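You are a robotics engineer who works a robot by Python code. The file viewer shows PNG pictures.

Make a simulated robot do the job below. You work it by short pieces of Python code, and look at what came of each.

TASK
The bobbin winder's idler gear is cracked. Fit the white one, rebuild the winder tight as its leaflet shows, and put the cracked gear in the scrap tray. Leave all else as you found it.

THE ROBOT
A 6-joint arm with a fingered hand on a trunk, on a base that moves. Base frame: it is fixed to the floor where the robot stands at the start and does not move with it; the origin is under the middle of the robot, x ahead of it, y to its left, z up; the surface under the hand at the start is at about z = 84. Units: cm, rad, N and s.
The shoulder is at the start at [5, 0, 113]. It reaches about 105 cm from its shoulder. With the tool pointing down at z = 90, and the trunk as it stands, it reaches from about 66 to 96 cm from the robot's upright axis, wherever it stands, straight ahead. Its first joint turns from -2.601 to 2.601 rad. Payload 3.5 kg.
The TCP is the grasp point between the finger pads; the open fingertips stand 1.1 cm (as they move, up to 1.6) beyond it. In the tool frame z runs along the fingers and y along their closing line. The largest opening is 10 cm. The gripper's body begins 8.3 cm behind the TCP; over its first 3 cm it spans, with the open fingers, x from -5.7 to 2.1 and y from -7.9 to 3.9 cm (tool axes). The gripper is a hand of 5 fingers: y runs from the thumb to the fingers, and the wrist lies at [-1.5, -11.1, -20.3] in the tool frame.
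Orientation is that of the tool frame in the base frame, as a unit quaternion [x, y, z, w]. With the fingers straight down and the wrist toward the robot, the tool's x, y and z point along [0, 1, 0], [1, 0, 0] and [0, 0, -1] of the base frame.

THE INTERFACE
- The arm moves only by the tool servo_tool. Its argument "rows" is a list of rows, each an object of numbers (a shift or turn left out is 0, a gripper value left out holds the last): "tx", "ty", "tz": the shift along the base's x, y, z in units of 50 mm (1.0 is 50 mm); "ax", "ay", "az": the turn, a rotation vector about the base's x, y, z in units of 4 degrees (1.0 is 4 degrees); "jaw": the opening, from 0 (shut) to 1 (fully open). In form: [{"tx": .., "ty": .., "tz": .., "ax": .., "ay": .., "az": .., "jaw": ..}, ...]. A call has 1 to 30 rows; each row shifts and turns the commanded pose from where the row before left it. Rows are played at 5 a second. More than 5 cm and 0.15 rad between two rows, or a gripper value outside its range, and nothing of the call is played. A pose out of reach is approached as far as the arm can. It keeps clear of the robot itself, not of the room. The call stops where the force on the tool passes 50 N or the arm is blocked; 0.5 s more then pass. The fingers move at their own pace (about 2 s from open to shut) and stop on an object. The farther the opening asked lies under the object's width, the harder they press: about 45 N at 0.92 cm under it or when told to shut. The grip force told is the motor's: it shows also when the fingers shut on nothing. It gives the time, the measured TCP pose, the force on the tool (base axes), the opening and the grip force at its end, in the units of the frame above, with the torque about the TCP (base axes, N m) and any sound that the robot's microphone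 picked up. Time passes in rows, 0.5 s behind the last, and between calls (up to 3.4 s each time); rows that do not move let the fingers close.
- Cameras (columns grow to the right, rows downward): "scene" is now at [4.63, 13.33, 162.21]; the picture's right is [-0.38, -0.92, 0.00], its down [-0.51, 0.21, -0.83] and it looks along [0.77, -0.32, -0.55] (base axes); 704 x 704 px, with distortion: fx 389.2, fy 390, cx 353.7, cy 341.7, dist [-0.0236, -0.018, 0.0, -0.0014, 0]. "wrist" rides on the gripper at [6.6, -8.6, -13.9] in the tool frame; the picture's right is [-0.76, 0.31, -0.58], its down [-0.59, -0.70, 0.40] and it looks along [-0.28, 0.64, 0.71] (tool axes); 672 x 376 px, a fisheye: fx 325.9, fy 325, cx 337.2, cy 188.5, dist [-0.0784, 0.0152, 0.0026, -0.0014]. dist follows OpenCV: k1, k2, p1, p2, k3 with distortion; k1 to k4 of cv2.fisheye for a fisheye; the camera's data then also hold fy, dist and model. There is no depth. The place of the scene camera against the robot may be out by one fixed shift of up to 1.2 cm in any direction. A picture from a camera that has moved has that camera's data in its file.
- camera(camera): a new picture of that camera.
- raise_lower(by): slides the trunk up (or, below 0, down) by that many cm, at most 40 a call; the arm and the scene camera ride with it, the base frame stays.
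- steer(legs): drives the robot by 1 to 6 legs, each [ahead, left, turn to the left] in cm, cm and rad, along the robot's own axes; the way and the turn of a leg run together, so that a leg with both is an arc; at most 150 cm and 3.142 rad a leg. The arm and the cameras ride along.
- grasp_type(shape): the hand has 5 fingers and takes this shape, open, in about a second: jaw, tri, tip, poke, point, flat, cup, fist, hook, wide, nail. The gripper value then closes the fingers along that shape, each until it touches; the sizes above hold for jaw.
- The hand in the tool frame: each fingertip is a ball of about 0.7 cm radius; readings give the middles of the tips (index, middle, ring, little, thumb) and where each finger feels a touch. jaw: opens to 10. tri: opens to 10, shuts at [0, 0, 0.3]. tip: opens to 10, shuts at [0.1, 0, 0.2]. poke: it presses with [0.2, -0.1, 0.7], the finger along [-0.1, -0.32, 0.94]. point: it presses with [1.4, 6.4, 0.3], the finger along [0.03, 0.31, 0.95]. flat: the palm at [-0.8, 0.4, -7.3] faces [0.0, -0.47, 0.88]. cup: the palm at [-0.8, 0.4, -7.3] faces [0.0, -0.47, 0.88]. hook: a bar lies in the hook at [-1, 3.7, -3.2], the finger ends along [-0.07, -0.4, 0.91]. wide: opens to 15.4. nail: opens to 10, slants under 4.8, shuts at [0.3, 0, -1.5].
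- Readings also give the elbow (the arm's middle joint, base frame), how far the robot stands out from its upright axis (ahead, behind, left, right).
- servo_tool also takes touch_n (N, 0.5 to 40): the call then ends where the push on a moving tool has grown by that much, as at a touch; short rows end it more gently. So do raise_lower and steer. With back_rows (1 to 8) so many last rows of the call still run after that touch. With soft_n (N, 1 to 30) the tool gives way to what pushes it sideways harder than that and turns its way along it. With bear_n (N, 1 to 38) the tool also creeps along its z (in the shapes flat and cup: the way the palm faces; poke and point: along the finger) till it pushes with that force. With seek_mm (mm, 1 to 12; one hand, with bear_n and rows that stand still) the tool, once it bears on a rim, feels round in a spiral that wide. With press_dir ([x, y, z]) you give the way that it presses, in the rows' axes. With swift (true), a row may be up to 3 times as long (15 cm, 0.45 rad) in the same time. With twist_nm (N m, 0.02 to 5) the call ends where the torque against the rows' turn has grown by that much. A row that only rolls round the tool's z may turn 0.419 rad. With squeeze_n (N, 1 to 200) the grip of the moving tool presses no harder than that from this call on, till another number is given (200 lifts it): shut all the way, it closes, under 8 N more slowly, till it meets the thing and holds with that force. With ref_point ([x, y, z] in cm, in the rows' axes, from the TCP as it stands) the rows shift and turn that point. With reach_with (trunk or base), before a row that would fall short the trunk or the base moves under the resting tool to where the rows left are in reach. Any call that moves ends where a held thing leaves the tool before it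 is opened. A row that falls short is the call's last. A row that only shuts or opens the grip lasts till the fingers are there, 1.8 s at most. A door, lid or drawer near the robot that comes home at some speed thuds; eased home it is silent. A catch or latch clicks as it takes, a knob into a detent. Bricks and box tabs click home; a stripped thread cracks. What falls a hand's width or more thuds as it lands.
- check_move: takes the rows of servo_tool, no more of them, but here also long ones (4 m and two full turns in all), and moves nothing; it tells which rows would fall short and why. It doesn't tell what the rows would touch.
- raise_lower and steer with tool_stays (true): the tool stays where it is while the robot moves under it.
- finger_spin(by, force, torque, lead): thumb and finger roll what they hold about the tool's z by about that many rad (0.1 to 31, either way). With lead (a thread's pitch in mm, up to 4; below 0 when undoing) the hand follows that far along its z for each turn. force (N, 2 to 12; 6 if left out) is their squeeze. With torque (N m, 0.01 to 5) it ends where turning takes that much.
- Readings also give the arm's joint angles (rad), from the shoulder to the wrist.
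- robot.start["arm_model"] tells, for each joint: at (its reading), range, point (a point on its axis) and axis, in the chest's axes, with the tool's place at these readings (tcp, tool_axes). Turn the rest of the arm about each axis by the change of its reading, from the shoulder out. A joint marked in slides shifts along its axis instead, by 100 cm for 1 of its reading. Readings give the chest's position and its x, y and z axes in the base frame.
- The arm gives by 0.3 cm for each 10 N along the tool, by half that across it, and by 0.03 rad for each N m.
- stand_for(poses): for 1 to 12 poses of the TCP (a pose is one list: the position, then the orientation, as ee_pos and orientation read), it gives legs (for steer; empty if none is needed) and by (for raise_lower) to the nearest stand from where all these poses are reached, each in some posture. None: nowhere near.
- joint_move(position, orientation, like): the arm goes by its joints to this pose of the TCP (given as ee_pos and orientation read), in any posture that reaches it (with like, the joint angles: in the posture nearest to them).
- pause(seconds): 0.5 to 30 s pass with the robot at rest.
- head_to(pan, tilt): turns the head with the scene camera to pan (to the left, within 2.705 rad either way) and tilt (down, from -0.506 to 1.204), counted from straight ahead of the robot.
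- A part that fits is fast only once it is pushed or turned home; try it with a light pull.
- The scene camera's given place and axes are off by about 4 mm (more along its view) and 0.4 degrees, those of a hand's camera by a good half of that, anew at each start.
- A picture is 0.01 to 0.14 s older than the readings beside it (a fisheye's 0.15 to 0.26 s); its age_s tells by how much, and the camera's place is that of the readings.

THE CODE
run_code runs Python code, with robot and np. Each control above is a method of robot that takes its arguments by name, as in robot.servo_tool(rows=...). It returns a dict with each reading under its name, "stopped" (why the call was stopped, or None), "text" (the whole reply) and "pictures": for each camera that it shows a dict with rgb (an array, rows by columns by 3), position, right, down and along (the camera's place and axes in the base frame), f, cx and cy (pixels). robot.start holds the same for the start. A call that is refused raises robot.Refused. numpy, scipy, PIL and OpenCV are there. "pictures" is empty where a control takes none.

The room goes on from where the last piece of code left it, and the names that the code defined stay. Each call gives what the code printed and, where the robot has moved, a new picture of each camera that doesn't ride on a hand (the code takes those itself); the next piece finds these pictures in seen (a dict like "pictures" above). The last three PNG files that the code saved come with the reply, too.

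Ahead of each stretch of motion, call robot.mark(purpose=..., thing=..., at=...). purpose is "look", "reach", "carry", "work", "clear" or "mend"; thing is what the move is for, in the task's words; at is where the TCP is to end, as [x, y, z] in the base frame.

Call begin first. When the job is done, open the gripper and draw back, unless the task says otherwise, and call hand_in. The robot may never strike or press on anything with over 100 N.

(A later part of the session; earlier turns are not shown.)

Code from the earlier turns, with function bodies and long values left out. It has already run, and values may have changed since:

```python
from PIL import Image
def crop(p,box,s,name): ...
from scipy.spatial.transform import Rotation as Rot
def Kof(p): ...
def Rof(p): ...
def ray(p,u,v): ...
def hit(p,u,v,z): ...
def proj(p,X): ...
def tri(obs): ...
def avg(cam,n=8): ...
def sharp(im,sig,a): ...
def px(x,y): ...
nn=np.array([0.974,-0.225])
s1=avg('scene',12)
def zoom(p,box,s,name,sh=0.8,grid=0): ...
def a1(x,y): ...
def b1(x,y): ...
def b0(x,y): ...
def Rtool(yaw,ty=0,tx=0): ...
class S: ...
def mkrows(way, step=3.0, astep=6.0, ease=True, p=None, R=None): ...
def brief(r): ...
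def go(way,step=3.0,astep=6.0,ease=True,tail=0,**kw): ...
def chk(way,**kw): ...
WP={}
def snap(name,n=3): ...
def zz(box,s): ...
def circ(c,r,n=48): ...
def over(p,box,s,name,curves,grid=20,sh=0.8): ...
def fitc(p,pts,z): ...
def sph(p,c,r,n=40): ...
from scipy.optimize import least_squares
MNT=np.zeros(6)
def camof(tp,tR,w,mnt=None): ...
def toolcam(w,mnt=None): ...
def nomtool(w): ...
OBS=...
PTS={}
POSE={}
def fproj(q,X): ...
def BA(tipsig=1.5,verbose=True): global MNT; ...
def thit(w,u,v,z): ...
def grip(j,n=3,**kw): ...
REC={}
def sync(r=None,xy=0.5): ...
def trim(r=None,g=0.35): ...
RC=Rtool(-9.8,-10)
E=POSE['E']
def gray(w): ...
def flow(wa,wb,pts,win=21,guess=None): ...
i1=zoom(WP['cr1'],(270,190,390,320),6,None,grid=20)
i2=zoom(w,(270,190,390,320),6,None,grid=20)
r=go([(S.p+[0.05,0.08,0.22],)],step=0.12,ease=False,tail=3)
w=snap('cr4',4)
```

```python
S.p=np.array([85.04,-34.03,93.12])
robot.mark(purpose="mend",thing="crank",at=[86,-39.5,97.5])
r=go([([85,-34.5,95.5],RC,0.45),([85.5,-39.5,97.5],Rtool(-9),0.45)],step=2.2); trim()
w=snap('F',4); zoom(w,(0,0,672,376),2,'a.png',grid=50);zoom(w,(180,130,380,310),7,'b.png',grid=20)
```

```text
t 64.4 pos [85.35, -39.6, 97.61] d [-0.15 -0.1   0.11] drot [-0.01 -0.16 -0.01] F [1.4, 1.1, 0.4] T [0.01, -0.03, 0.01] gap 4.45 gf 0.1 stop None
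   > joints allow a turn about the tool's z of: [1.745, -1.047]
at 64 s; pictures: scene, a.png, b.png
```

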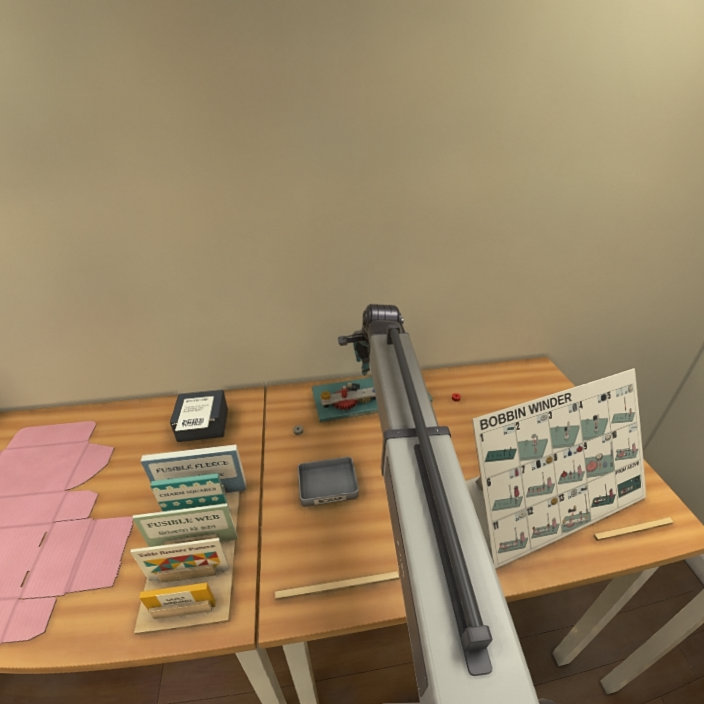

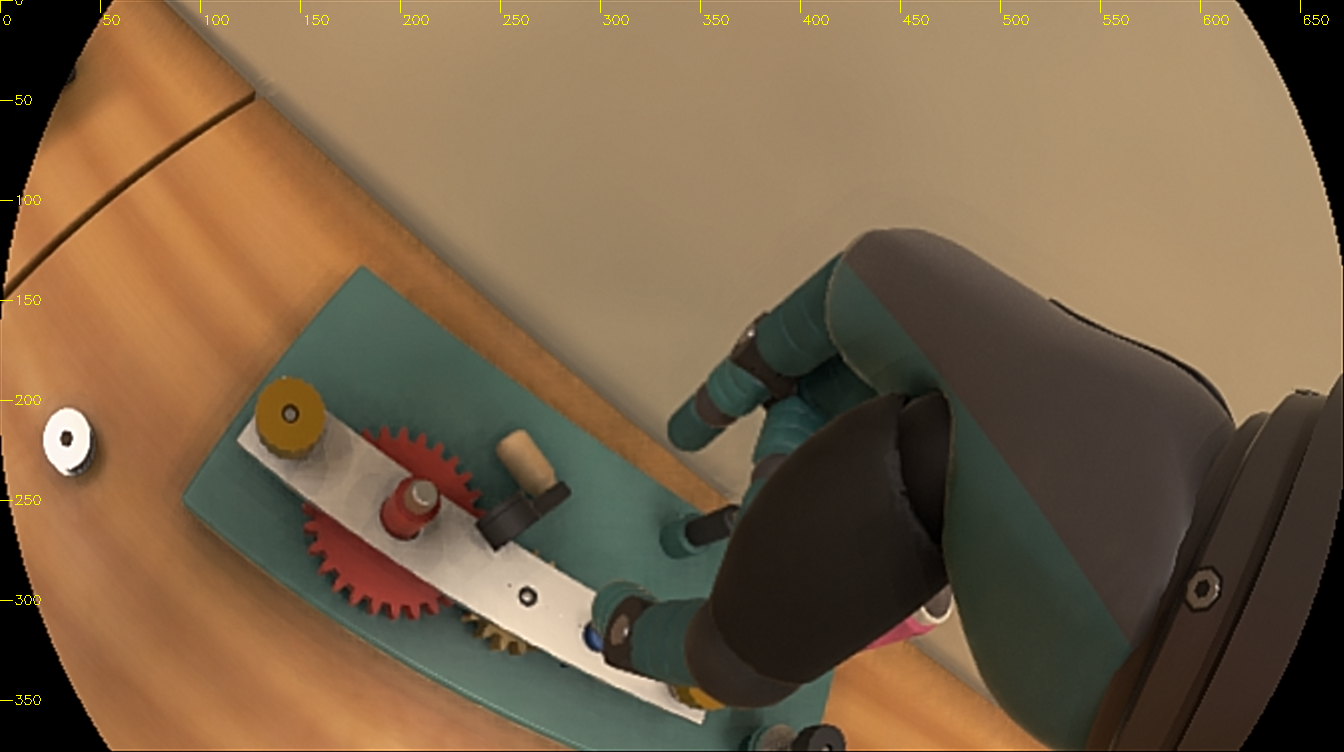

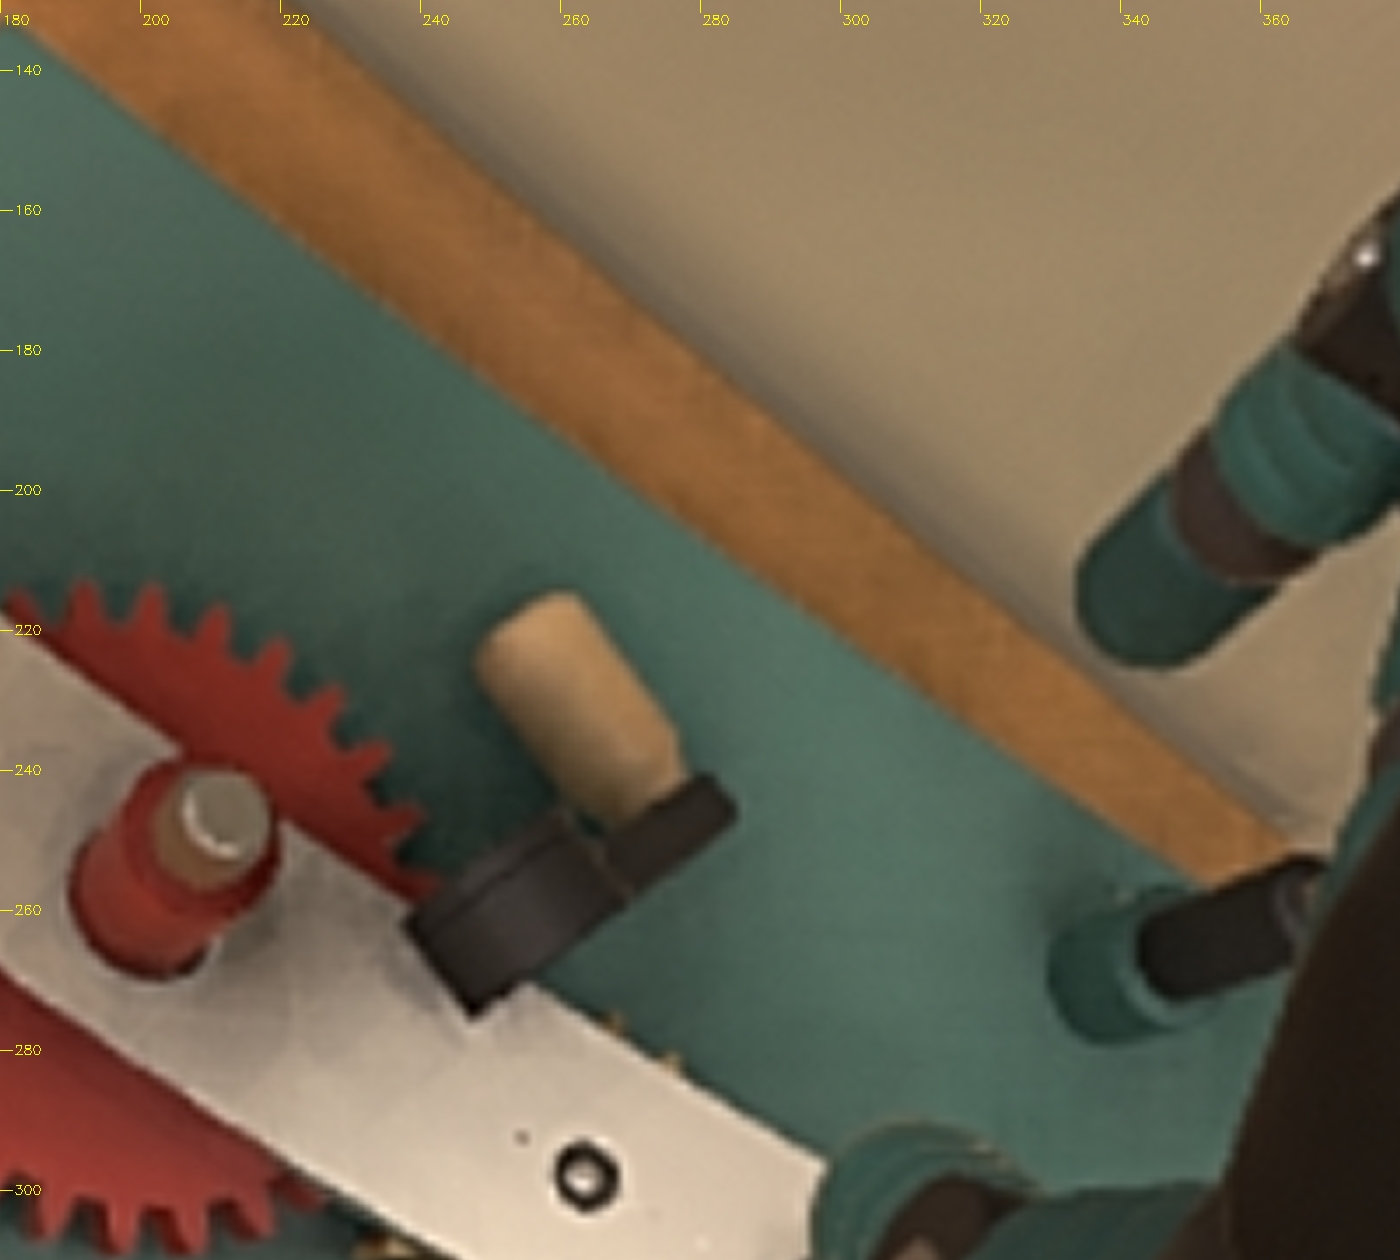

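```python
zF=zz((180,130),7)
OBS['F']=dict(nutL=(145.2,206.8),hole=zF(587,1177),BL=(181,133),FL=(91.3,249),brFL=(118.3,219.5),ten=(413.7,373.5))
BA(verbose=False); F=POSE['F']; print({k:PTS[k] for k in ('hub','knob','nutL','hole')},MNT)
def crank_curves(T,R,L=4.5):
    # crank frame: origin hub bottom centre, x toward knob, z up
    cs=[circ([0,0,0],1.07,32),circ([0,0,1.15],1.07,32),circ([L,0,0.6],0.68,24),circ([L,0,3.4],0.68,24)]
    for z in (0,0.6):
        for y in(-0.6,0.6): cs.append(np.linspace([0.9,y,z],[L+0.7,y,z],14))
        cs.append(np.linspace([L+0.7,-0.6,z],[L+0.7,0.6,z],5))
    return [c@R.T+T for c in cs]
d=PTS['knob']-PTS['hub'];ang=np.arctan2(d[1],d[0]);print(np.degrees(ang),np.hypot(*d[:2]))
over(POSE['C'],np.array((150,120,310,240)),8,'a.png',crank_curves(PTS['hub']-[0,0,1.15],Rot.from_euler('z',ang).as_matrix()),grid=10)
s2=avg('scene',10)
i1=zoom(s2,(325,365,385,425),12,None,grid=10);i2=zoom(WP['F'],(230,205,290,285),9,None,grid=10,sh=1.2)
Image.fromarray(np.hstack([i1,i2])).save('b.png')
for z in (89,89.5,90): print(hit(F,*zF(520,915),z))
for z in (86.3,86.6,87): print(hit(F,*zF(655,810),z),hit(F,*zF(525,625),z))
```

```text
{'hub': array([ 84.85, -34.26,  92.48]), 'knob': array([ 84.11, -38.69,  94.82]), 'nutL': array([ 85.6 , -29.  ,  90.43]), 'hole': array([ 83.95, -39.72,  88.75])} [0.07 0.1  0.11 0.   0.   0.  ]
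-99.4022796894683 4.48971440979794
[ 86.33 -38.05  89.  ]
[ 86.14 -37.91  89.5 ]
[ 85.96 -37.77  90.  ]
[ 89.41 -40.09  86.3 ] [ 90.93 -37.68  86.3 ]
[ 89.28 -39.99  86.6 ] [ 90.78 -37.61  86.6 ]
[ 89.1  -39.85  87.  ] [ 90.58 -37.51  87.  ]
at 64 s; pictures: a.png, b.png
```

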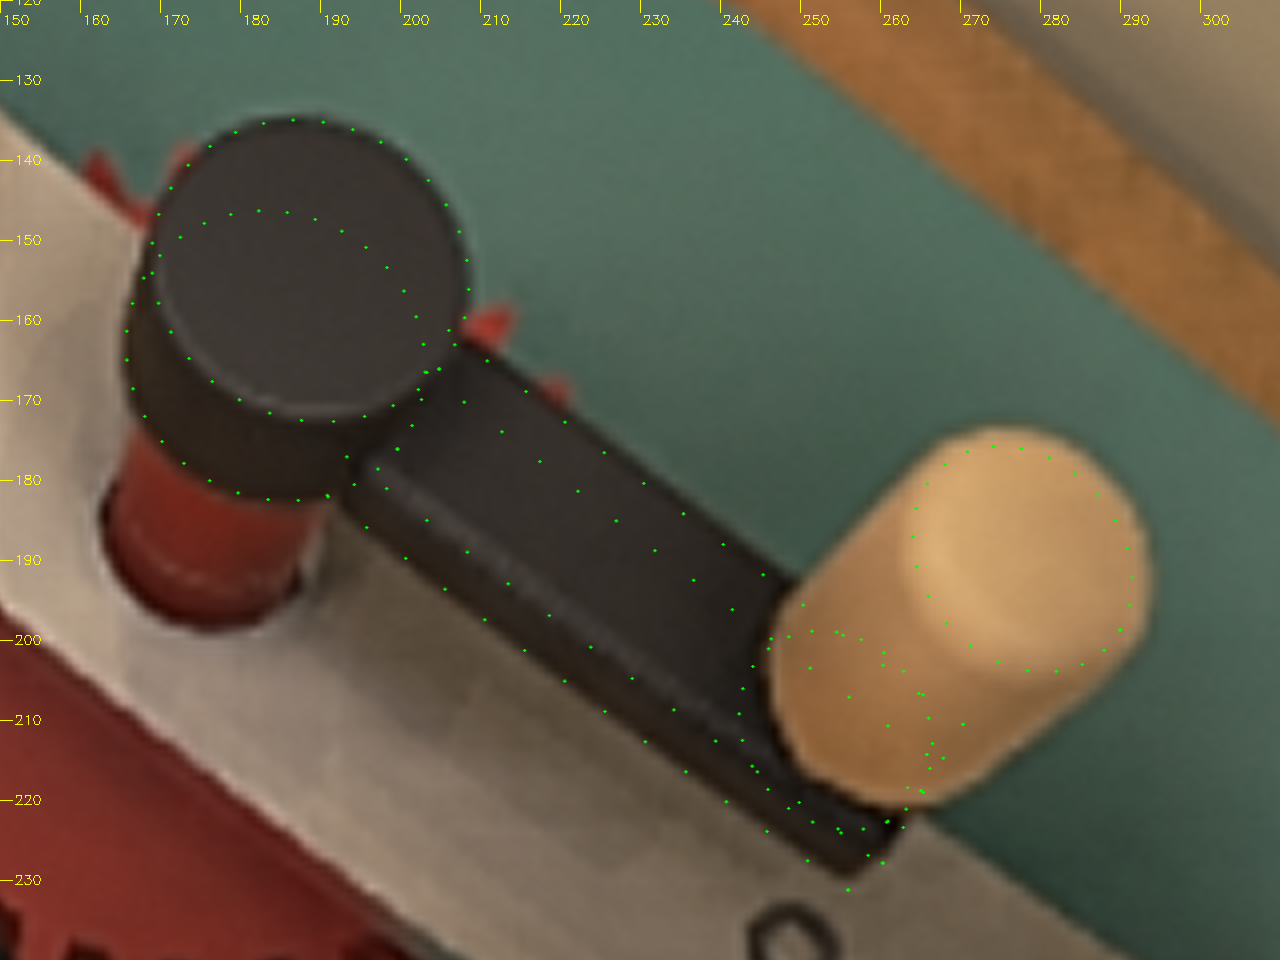

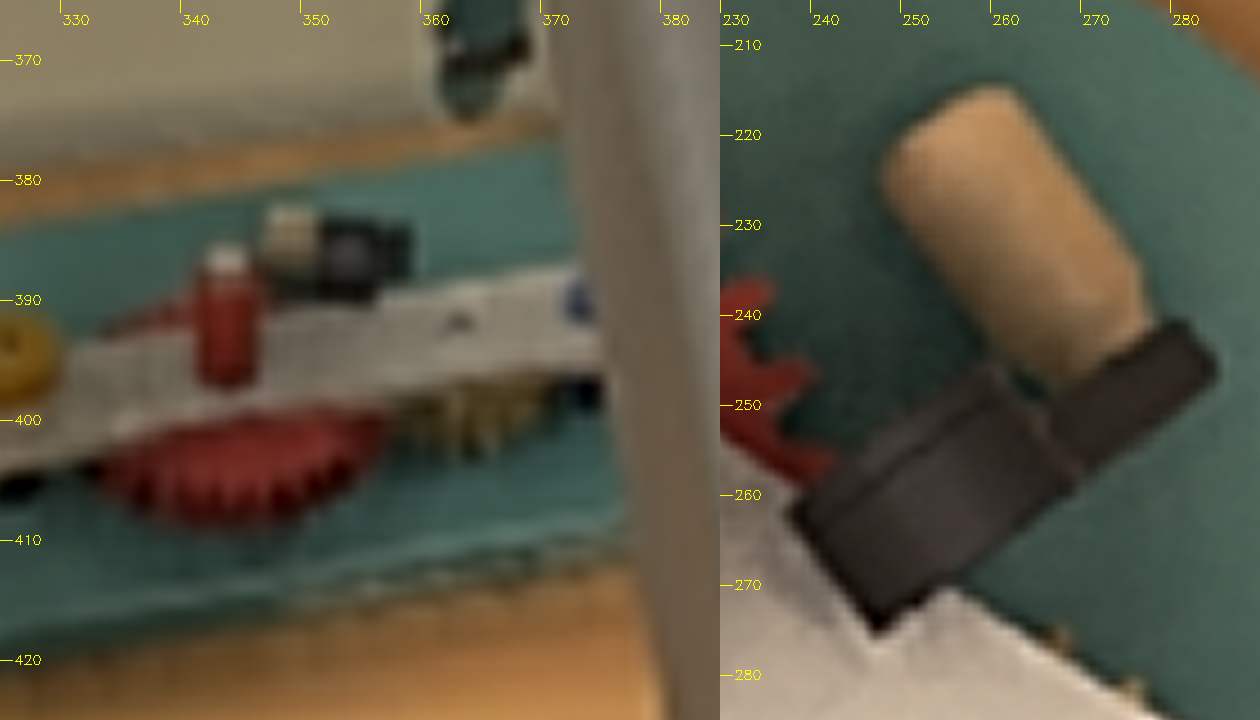

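```python
print('seam',[hit(E,u,v,84.2) for u,v in [(163,18),(70,72),(5,131)]])
print('wall foot',[hit(F,*zF(*q),84.2) for q in [(310,0),(1130,715)]], [hit(F,*zF(*q),84.2)[:2]@nn for q in [(310,0),(1130,715)]])
w00=robot.start['pictures']['scene']
print('rack', [hit(s1,u,v,z) for u,v,z in [(244,490,85),(236,445,96),(236,445,100)]], 'box',hit(s1,225,435,84.2))
print('tray',[hit(s1 if 0 else s2,u,v,87.2) for u,v in [(299,464),(351,457),(358,490),(302,497)]])
kk=np.array([0.533,0.846,0]);Pk=np.array([90.35,-38.3,86.62])
RK=Rtool(-32.2,-38)
tk=Pk-RK@np.array([0,0,0.35])
chk([(tk+[0,0,6],RK),(tk,RK),(tk+[-2,2,9],RK),([88,-20,97],Rtool(-55,20)),([90,-16.5,87],Rtool(-62,47))],step=5,astep=8)
```

```text
seam [array([103.1 , -15.13,  84.2 ]), array([ 91.38, -12.26,  84.2 ]), array([ 83.69, -10.77,  84.2 ])]
wall foot [array([ 99.54, -31.44,  84.2 ]), array([ 95.35, -47.85,  84.2 ])] [np.float64(104.02420885310639), np.float64(103.63973349315086)]
rack [array([67.51, -2.7 , 85.  ]), array([71.15, -3.28, 96.  ]), array([ 67.28,  -3.37, 100.  ])] box [87.19 -0.78 84.2 ]
tray [array([ 68.08, -16.03,  87.2 ]), array([ 65.32, -28.21,  87.2 ]), array([ 56.21, -26.2 ,  87.2 ]), array([ 59.23, -14.21,  87.2 ])]
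every row is in reach
fingertips at the last pose, as now bent (base frame): [[91.6, -18.9, 86.7], [86.8, -16.8, 88.5], [85.1, -17.1, 88.0], [84.1, -17.8, 87.9], [88.7, -13.6, 86.7]]
at 64 s; pictures: scene
```

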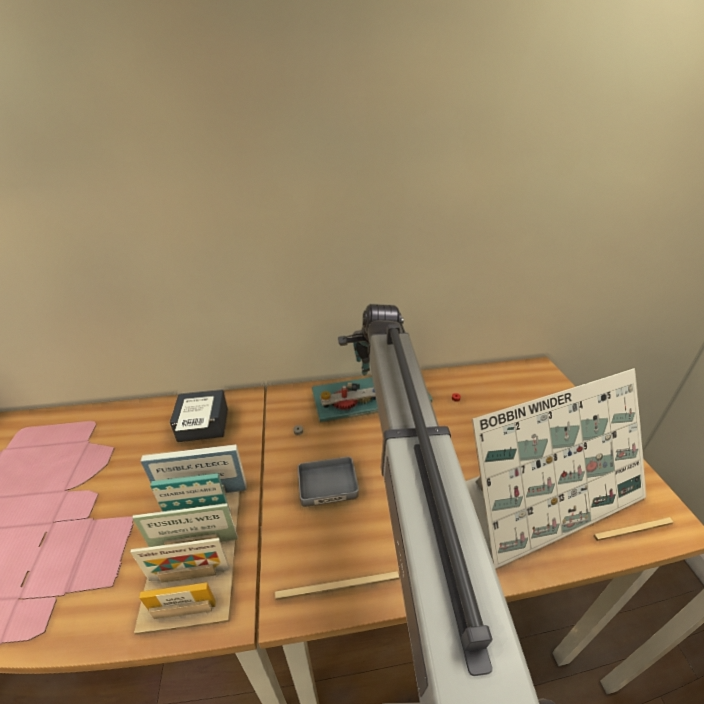

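```python
robot.mark(purpose="mend",thing="crank",at=list(tk))
r=go([([88.5,-38.5,96],Rtool(-25,-28),0.28),(tk+[0,0,3.6],RK,0.28)],step=2.0,astep=6,touch_n=5); trim()
w=snap('G',4); zoom(w,(0,0,672,376),2,'a.png',grid=50);zoom(w,(220,170,400,330),7,'b.png',grid=20)
print(r['fingertips'])
```

```text
t 68.6 pos [90.59, -38.08, 90.43] d [ 0.13  0.04 -0.07] drot [ 0.17 -0.46  0.03] F [1.1, -0.4, 0.5] T [0.0, -0.03, -0.01] gap 2.53 gf 0.0 stop None
   > joints allow a turn about the tool's z of: [0.175, -0.873]
[[-0.04, 2.16, 0.42], [-0.91, -1.06, -3.35], [-2.39, -1.69, -4.13], [-3.35, -1.65, -4.86], [-0.02, -2.16, 0.39]]
at 69 s; pictures: scene, a.png, b.png
```

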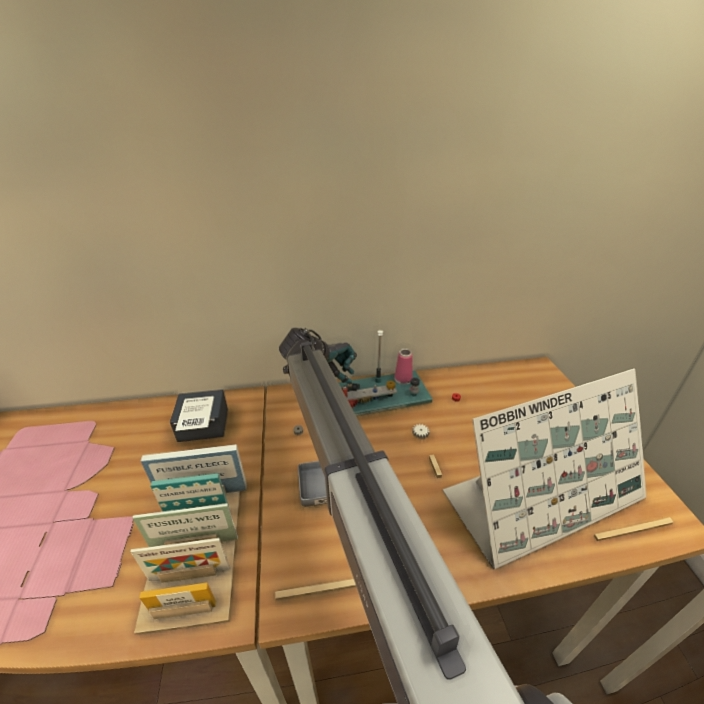

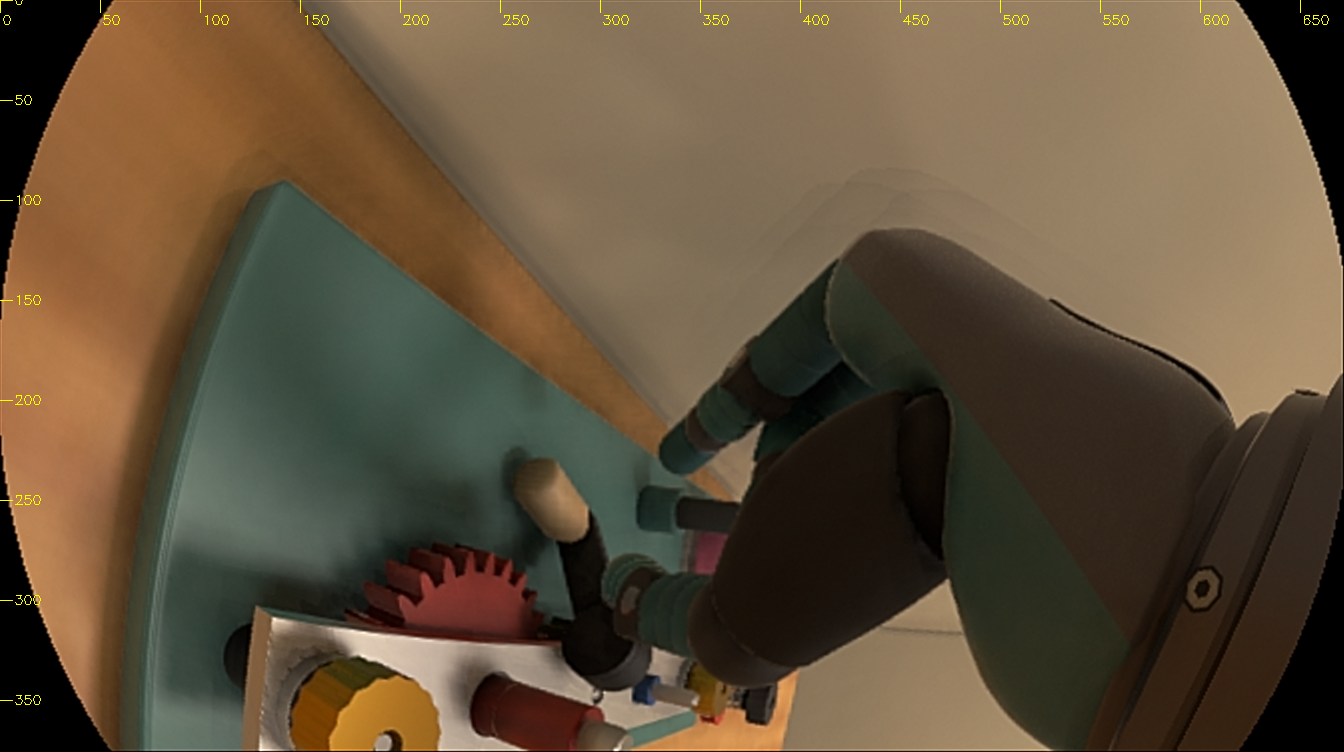

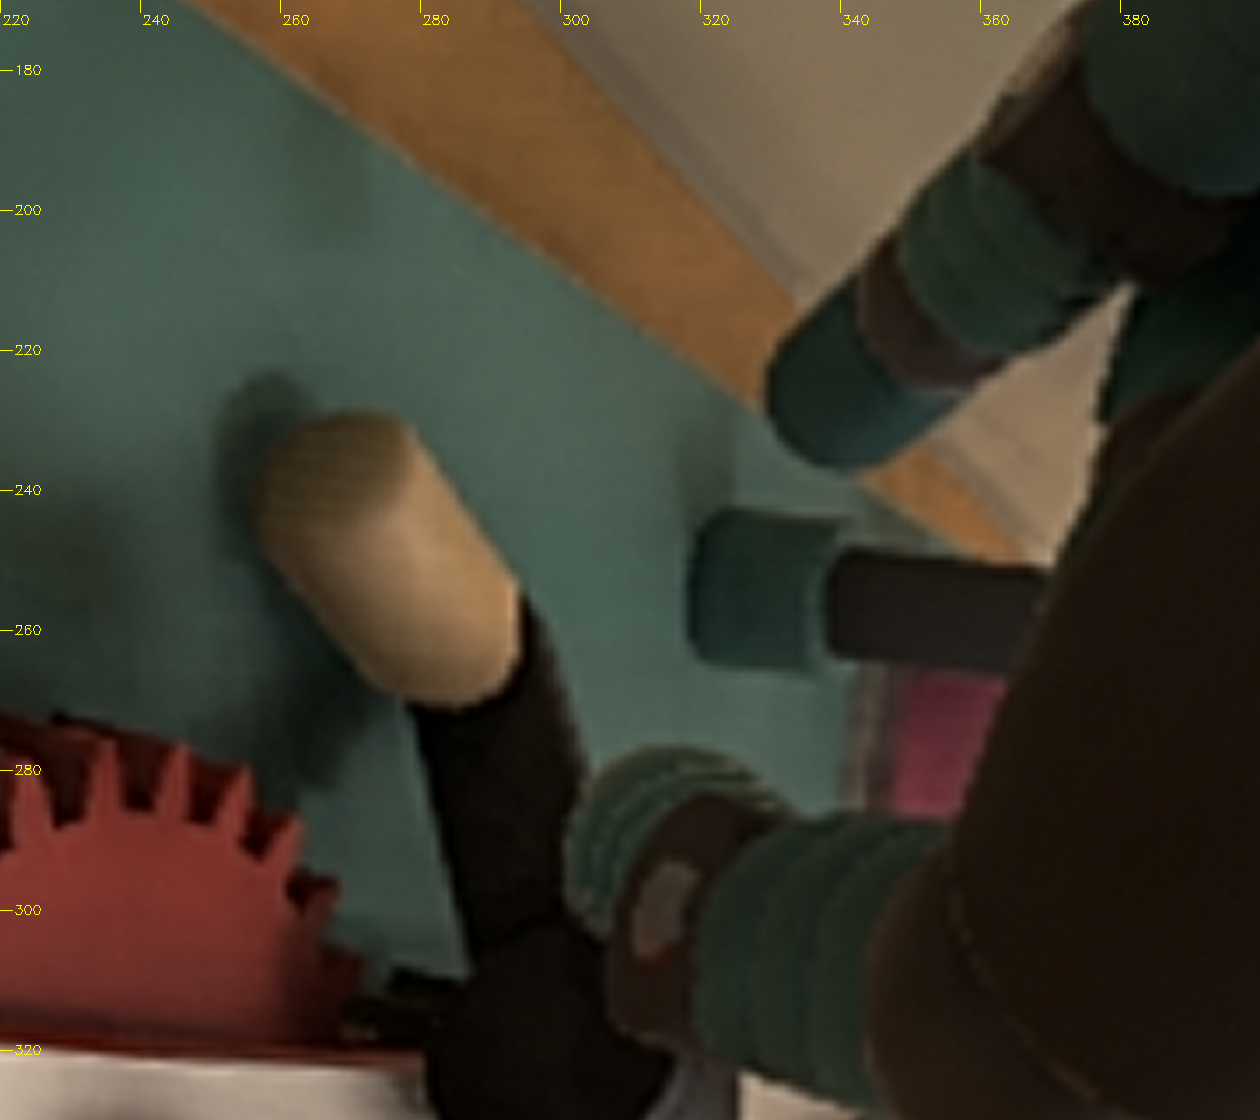

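```python
zoom(WP['G'],(100,280,380,376),5,'a.png',grid=20)
i1=zoom(WP['G'],(115,75,165,125),10,None,grid=10);i2=zoom(WP['E'],(165,180,215,230),10,None,grid=10);i3=zoom(WP['F'],(185,225,235,275),10,None,grid=10)
Image.fromarray(np.hstack([i1,i2,i3])).save('b.png')
```

```text
at 69 s; pictures: a.png, b.png
```

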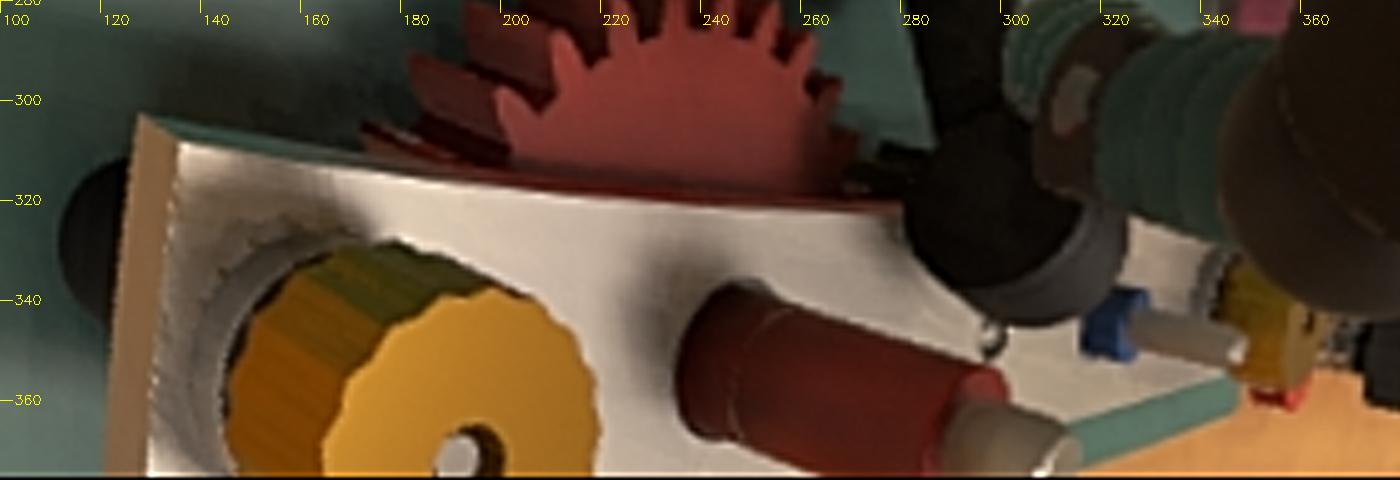

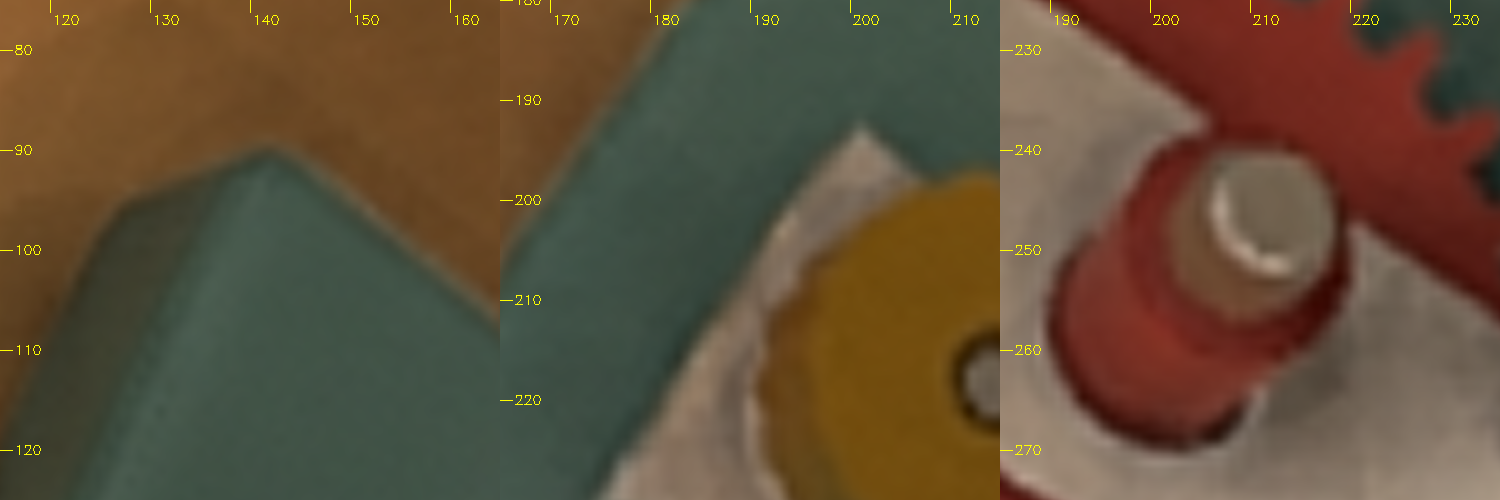

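```python
zG=zz((220,170),7);zG2=zz((100,280),5)
OBS['G']=dict(BL=(142,89.7),brBL=zG2(180,142),nutL=zG2(470,463),ktop=zG(335,472),spin=zG2(1238,349),hole=zG2(990,340),rshaft=zG2(1060,470))
OBS['F'].update(ktop=zF(523,622),rshaft=(212.3,245.7));OBS['E']['brBL']=(201.2,192.3);OBS['A']['brBL']=(228.3,196.3)
del OBS['G']['rshaft']
BA(); F=POSE['F'];G=POSE['G']
def crankpose(x):
    return x[:3],Rot.from_rotvec(x[3:]).as_matrix()
av=np.array([0.675,-0.446,-0.588]);av/=np.linalg.norm(av);Rc=np.stack([av,np.cross(kk,av),kk],1);Rc=Rot.from_matrix(Rc)
def res(x):
    T,R=crankpose(x);P=lambda v:T+R@np.array(v)
    return np.concatenate([fproj(F,P([4.5,0,3.45]))[0]-zF(523,622),fproj(G,P([4.5,0,3.45]))[0]-zG(335,472),fproj(F,P([0,0,0]))[0]-zF(552,955),fproj(F,P([0,0,1.15]))[0]-zF(485,868),fproj(G,P([0,0,1.15]))[0]-zG2(993,218),fproj(F,P([4.5,0,0.6]))[0]-zF(655,805)])
s=least_squares(res,np.r_[86,-38.5,89.3,Rc.as_rotvec()]);print(s.fun);Tc,Rcm=crankpose(s.x);print(Tc,Rcm, Tc+Rcm@[4.5,0,2.5])
i1=over(F,np.array((225,205,295,285)),9,None,crank_curves(Tc,Rcm));i2=over(G,np.array((240,220,340,350)),720/130,None,crank_curves(Tc,Rcm))
Image.fromarray(np.hstack([i1[:719],i2[:719]])).save('a.png')
```

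```text
mount [-0.08  0.26  0.44] [0.11 0.05 0.09]
A [-0.08 -0.01 -0.  ] [ 0.02  0.03 -0.06] rms 0.53 worst brFL 1.44
B [ 0.01 -0.01  0.01] [-0.04  0.    0.  ] rms 0.24 worst BL 0.55
C [ 0.05 -0.04 -0.01] [-0.02 -0.    0.06] rms 0.30 worst spin 0.66
E [ 0.05  0.05 -0.02] [-0.    0.01 -0.  ] rms 0.30 worst brFL 0.62
F [-0.    0.05  0.01] [ 0.04 -0.01 -0.05] rms 0.32 worst ten 0.82
G [-0.04 -0.02  0.02] [0.01 0.   0.03] rms 0.51 worst hole 1.00
BL [ 95.54 -28.03  85.54]
FL [ 81.9  -25.93  85.34]
bob [ 83.66 -43.21  89.91]
brBL [ 87.63 -28.03  88.26]
brFL [ 84.5  -27.48  88.08]
hole [ 84.16 -39.93  88.3 ]
hub [ 85.04 -34.45  92.12]
knob [ 84.31 -38.89  94.46]
ktop [ 90.84 -37.69  86.6 ]
nutL [ 85.84 -29.19  90.01]
spin [ 83.64 -43.14  90.38]
stud [ 85.81 -29.18  89.94]
ten [ 80.67 -54.29  90.97]
[-0.72 -0.42  0.26  0.8  -0.64  0.65 -0.72  0.57  0.64 -1.67  0.5  -0.  ]
[ 85.91 -38.45  89.43] [[ 0.68 -0.51  0.53]
 [-0.46  0.26  0.85]
 [-0.57 -0.82 -0.05]] [ 90.3  -38.4   86.74]
at 69 s; pictures: a.png
```

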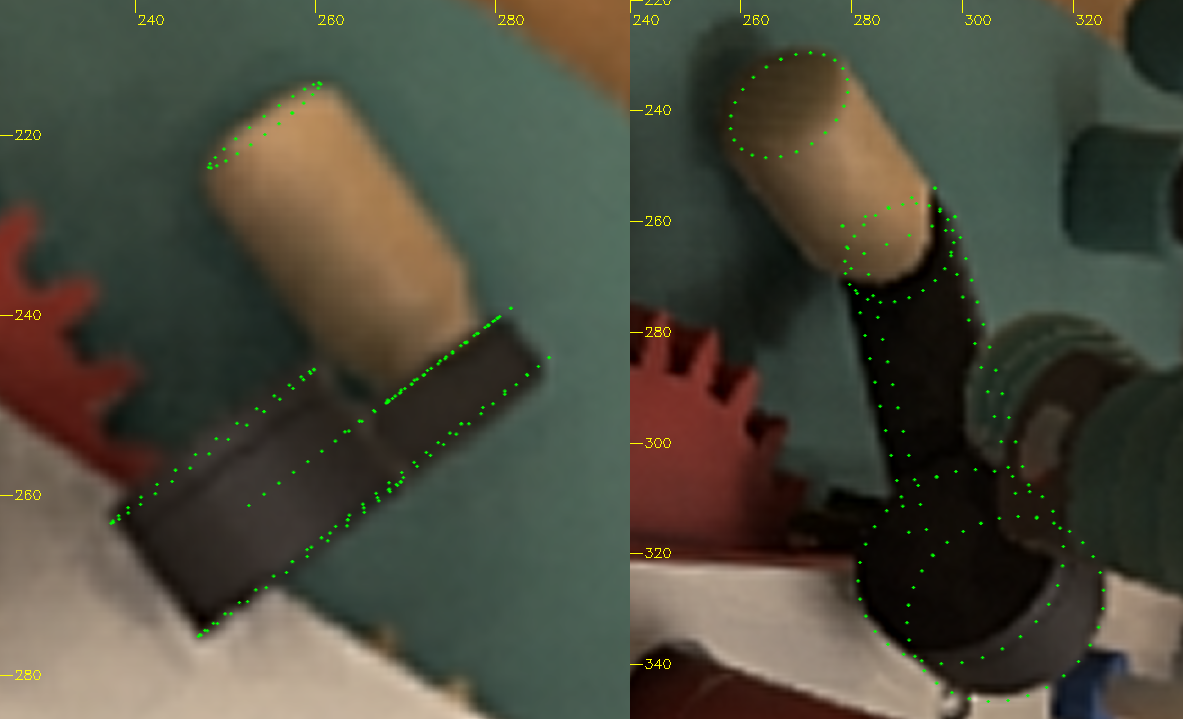

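```python
Pk=np.array([90.33,-38.45,86.55]);tk=Pk-RK@np.array([0,0,0.35])
r=go([(tk+0.5*kk+[0,0,1.2],RK),(tk,RK)],step=0.7,touch_n=3)
w=snap('cr5',4)
q=camof(*nomtool(w),w)
over(q,np.array((260,190,400,330)),7,'a.png',[[Pk]]);print(r['fingertips'])
```

```text
t 70.8 pos [90.64, -38.06, 87.56] d [0.2  0.21 0.73] drot [-0.12  0.38  0.13] F [2.1, -1.5, 0.8] T [0.0, 0.04, -0.03] gap 2.53 gf 0.1 stop stopped in row 7: the force on the tool changed by as much as was asked; the commanded pose now lies on the row's line, as far along as the tool got
   > touch: [-, -, -, -, [0.15, -3.07, -0.16]]
   > joints allow a turn about the tool's z of: [0.175, -0.698]
   > stopped in row 7: the force on the tool changed by as much as was asked; the commanded pose now lies on the row's line, as far along as the tool got
[[-0.04, 2.16, 0.42], [-0.91, -1.06, -3.35], [-2.39, -1.69, -4.13], [-3.35, -1.65, -4.86], [-0.04, -2.01, 0.17]]
at 71 s; pictures: scene, a.png
```

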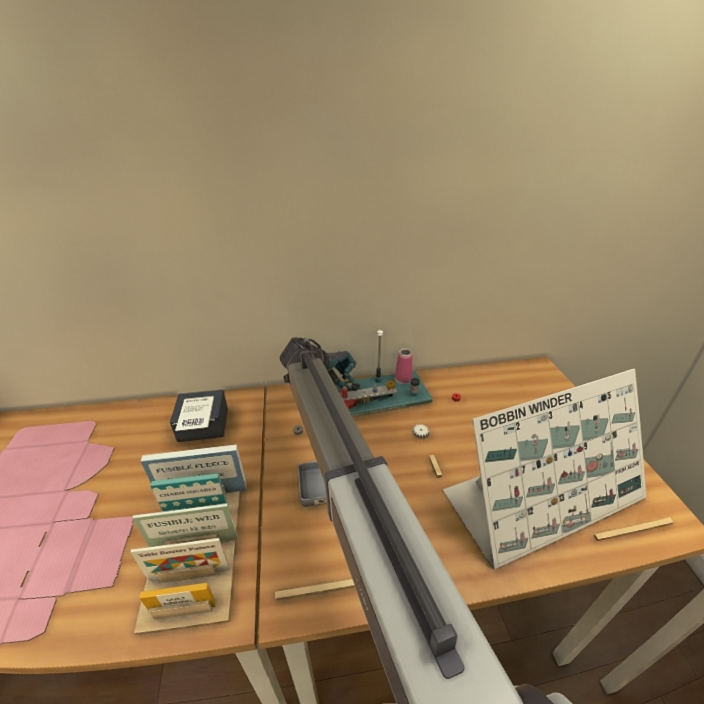

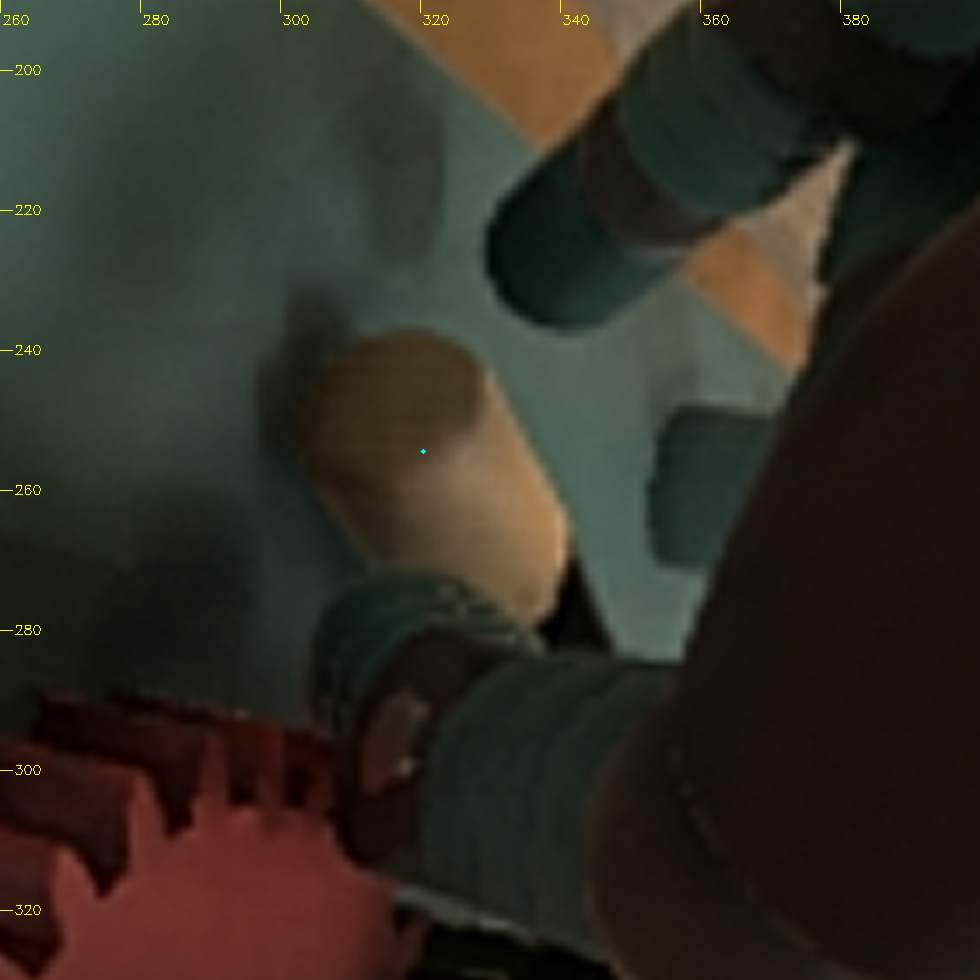

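```python
S.p=np.array([90.6,-38.05,87.56])
hh=np.array([0.846,-0.533,0])
tk2=tk+0.15*hh-0.15*kk+[0,0,0.05]
r=go([(S.p+0.2*hh-0.3*kk,RK,0.18)],ease=False,tail=1)
r=go([(tk2,RK)],step=0.3,ease=False,touch_n=3)
w=snap('cr6',4)
q=camof(*nomtool(w),w)
over(q,np.array((260,190,400,330)),7,'a.png',[[Pk]]);print(r['fingertips'])
```

```text
t 71.7 pos [90.47, -38.39, 87.57] d [-0.14  0.02  0.01] drot [-0.16  0.23  0.18] F [-0.7, 0.2, 0.2] T [0.01, 0.01, -0.02] gap 1.72 gf 0.1 stop None
   > joints allow a turn about the tool's z of: [0.175, -0.698]
t 73.1 pos [90.33, -38.48, 86.78] d [-0.16 -0.01 -0.1 ] drot [-0.16  0.23  0.18] F [0.5, 0.2, 2.1] T [0.02, 0.02, -0.01] gap 1.68 gf 0.0 stop stopped in row 3: the force on the tool changed by as much as was asked; the commanded pose now lies on the row's line, as far along as the tool got
   > touch: [-, -, -, -, [0.32, -1.99, 1.2]]
   > joints allow a turn about the tool's z of: [0.175, -0.698]
   > stopped in row 3: the force on the tool changed by as much as was asked; the commanded pose now lies on the row's line, as far along as the tool got
[[0.05, 1.67, 0.27], [-0.91, -1.14, -3.21], [-2.39, -1.69, -4.13], [-3.48, -1.66, -4.87], [-0.08, -1.62, 0.29]]
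at 73 s; pictures: scene, a.png
```

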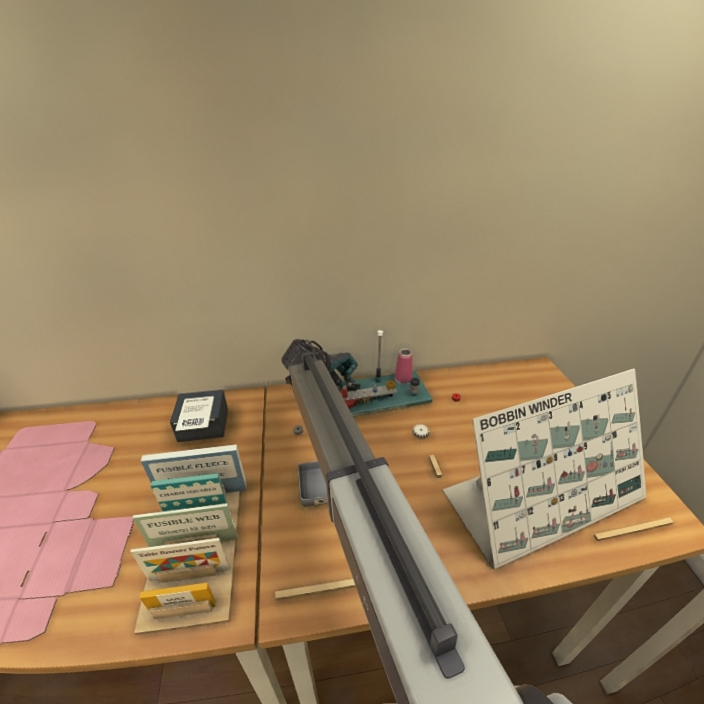

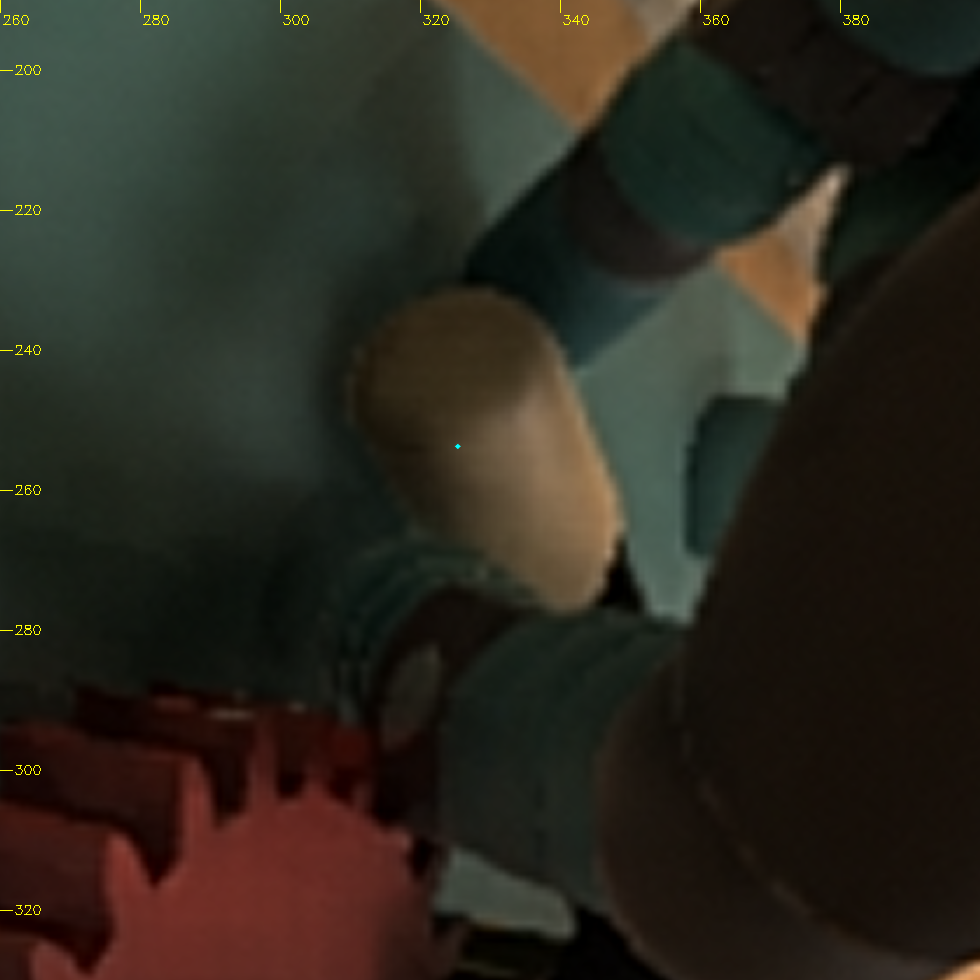

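```python
S.p=np.array([90.38,-38.48,86.78])
r=go([(S.p+[0,0,0.1],)],ease=False) if 0 else None
rows=[dict(tz=0.1/5),dict(jaw=0.0),dict(tx=0.0),dict(tx=0.0)]
r=robot.servo_tool(rows=rows,squeeze_n=14);S.p[2]+=0.1;S.jaw=0;S.last=r;brief(r);print(r['fingertips'])
w=snap('cr7',4)
zoom(w,(260,190,400,330),7,'a.png')
```

```text
t 74.8 pos [90.35, -38.51, 86.8] d [-0.03 -0.03 -0.08] drot [-0.16  0.23  0.18] F [0.6, 0.0, -0.2] T [0.01, 0.02, 0.01] gap 1.93 gf 6.3 stop None
   > mean force: [0.26, 0.07, 0.53]
   > touch: [[0.18, 0.72, 0.26], -, -, -, [0.03, -0.82, 0.27]]
   > joints allow a turn about the tool's z of: [0.175, -0.873]
[[0.18, 1.27, 0.32], [-0.84, -1.57, -4.32], [-2.34, -2.0, -4.98], [-3.13, -1.81, -5.99], [0.08, -1.4, 0.27]]
at 75 s; pictures: scene, a.png
```

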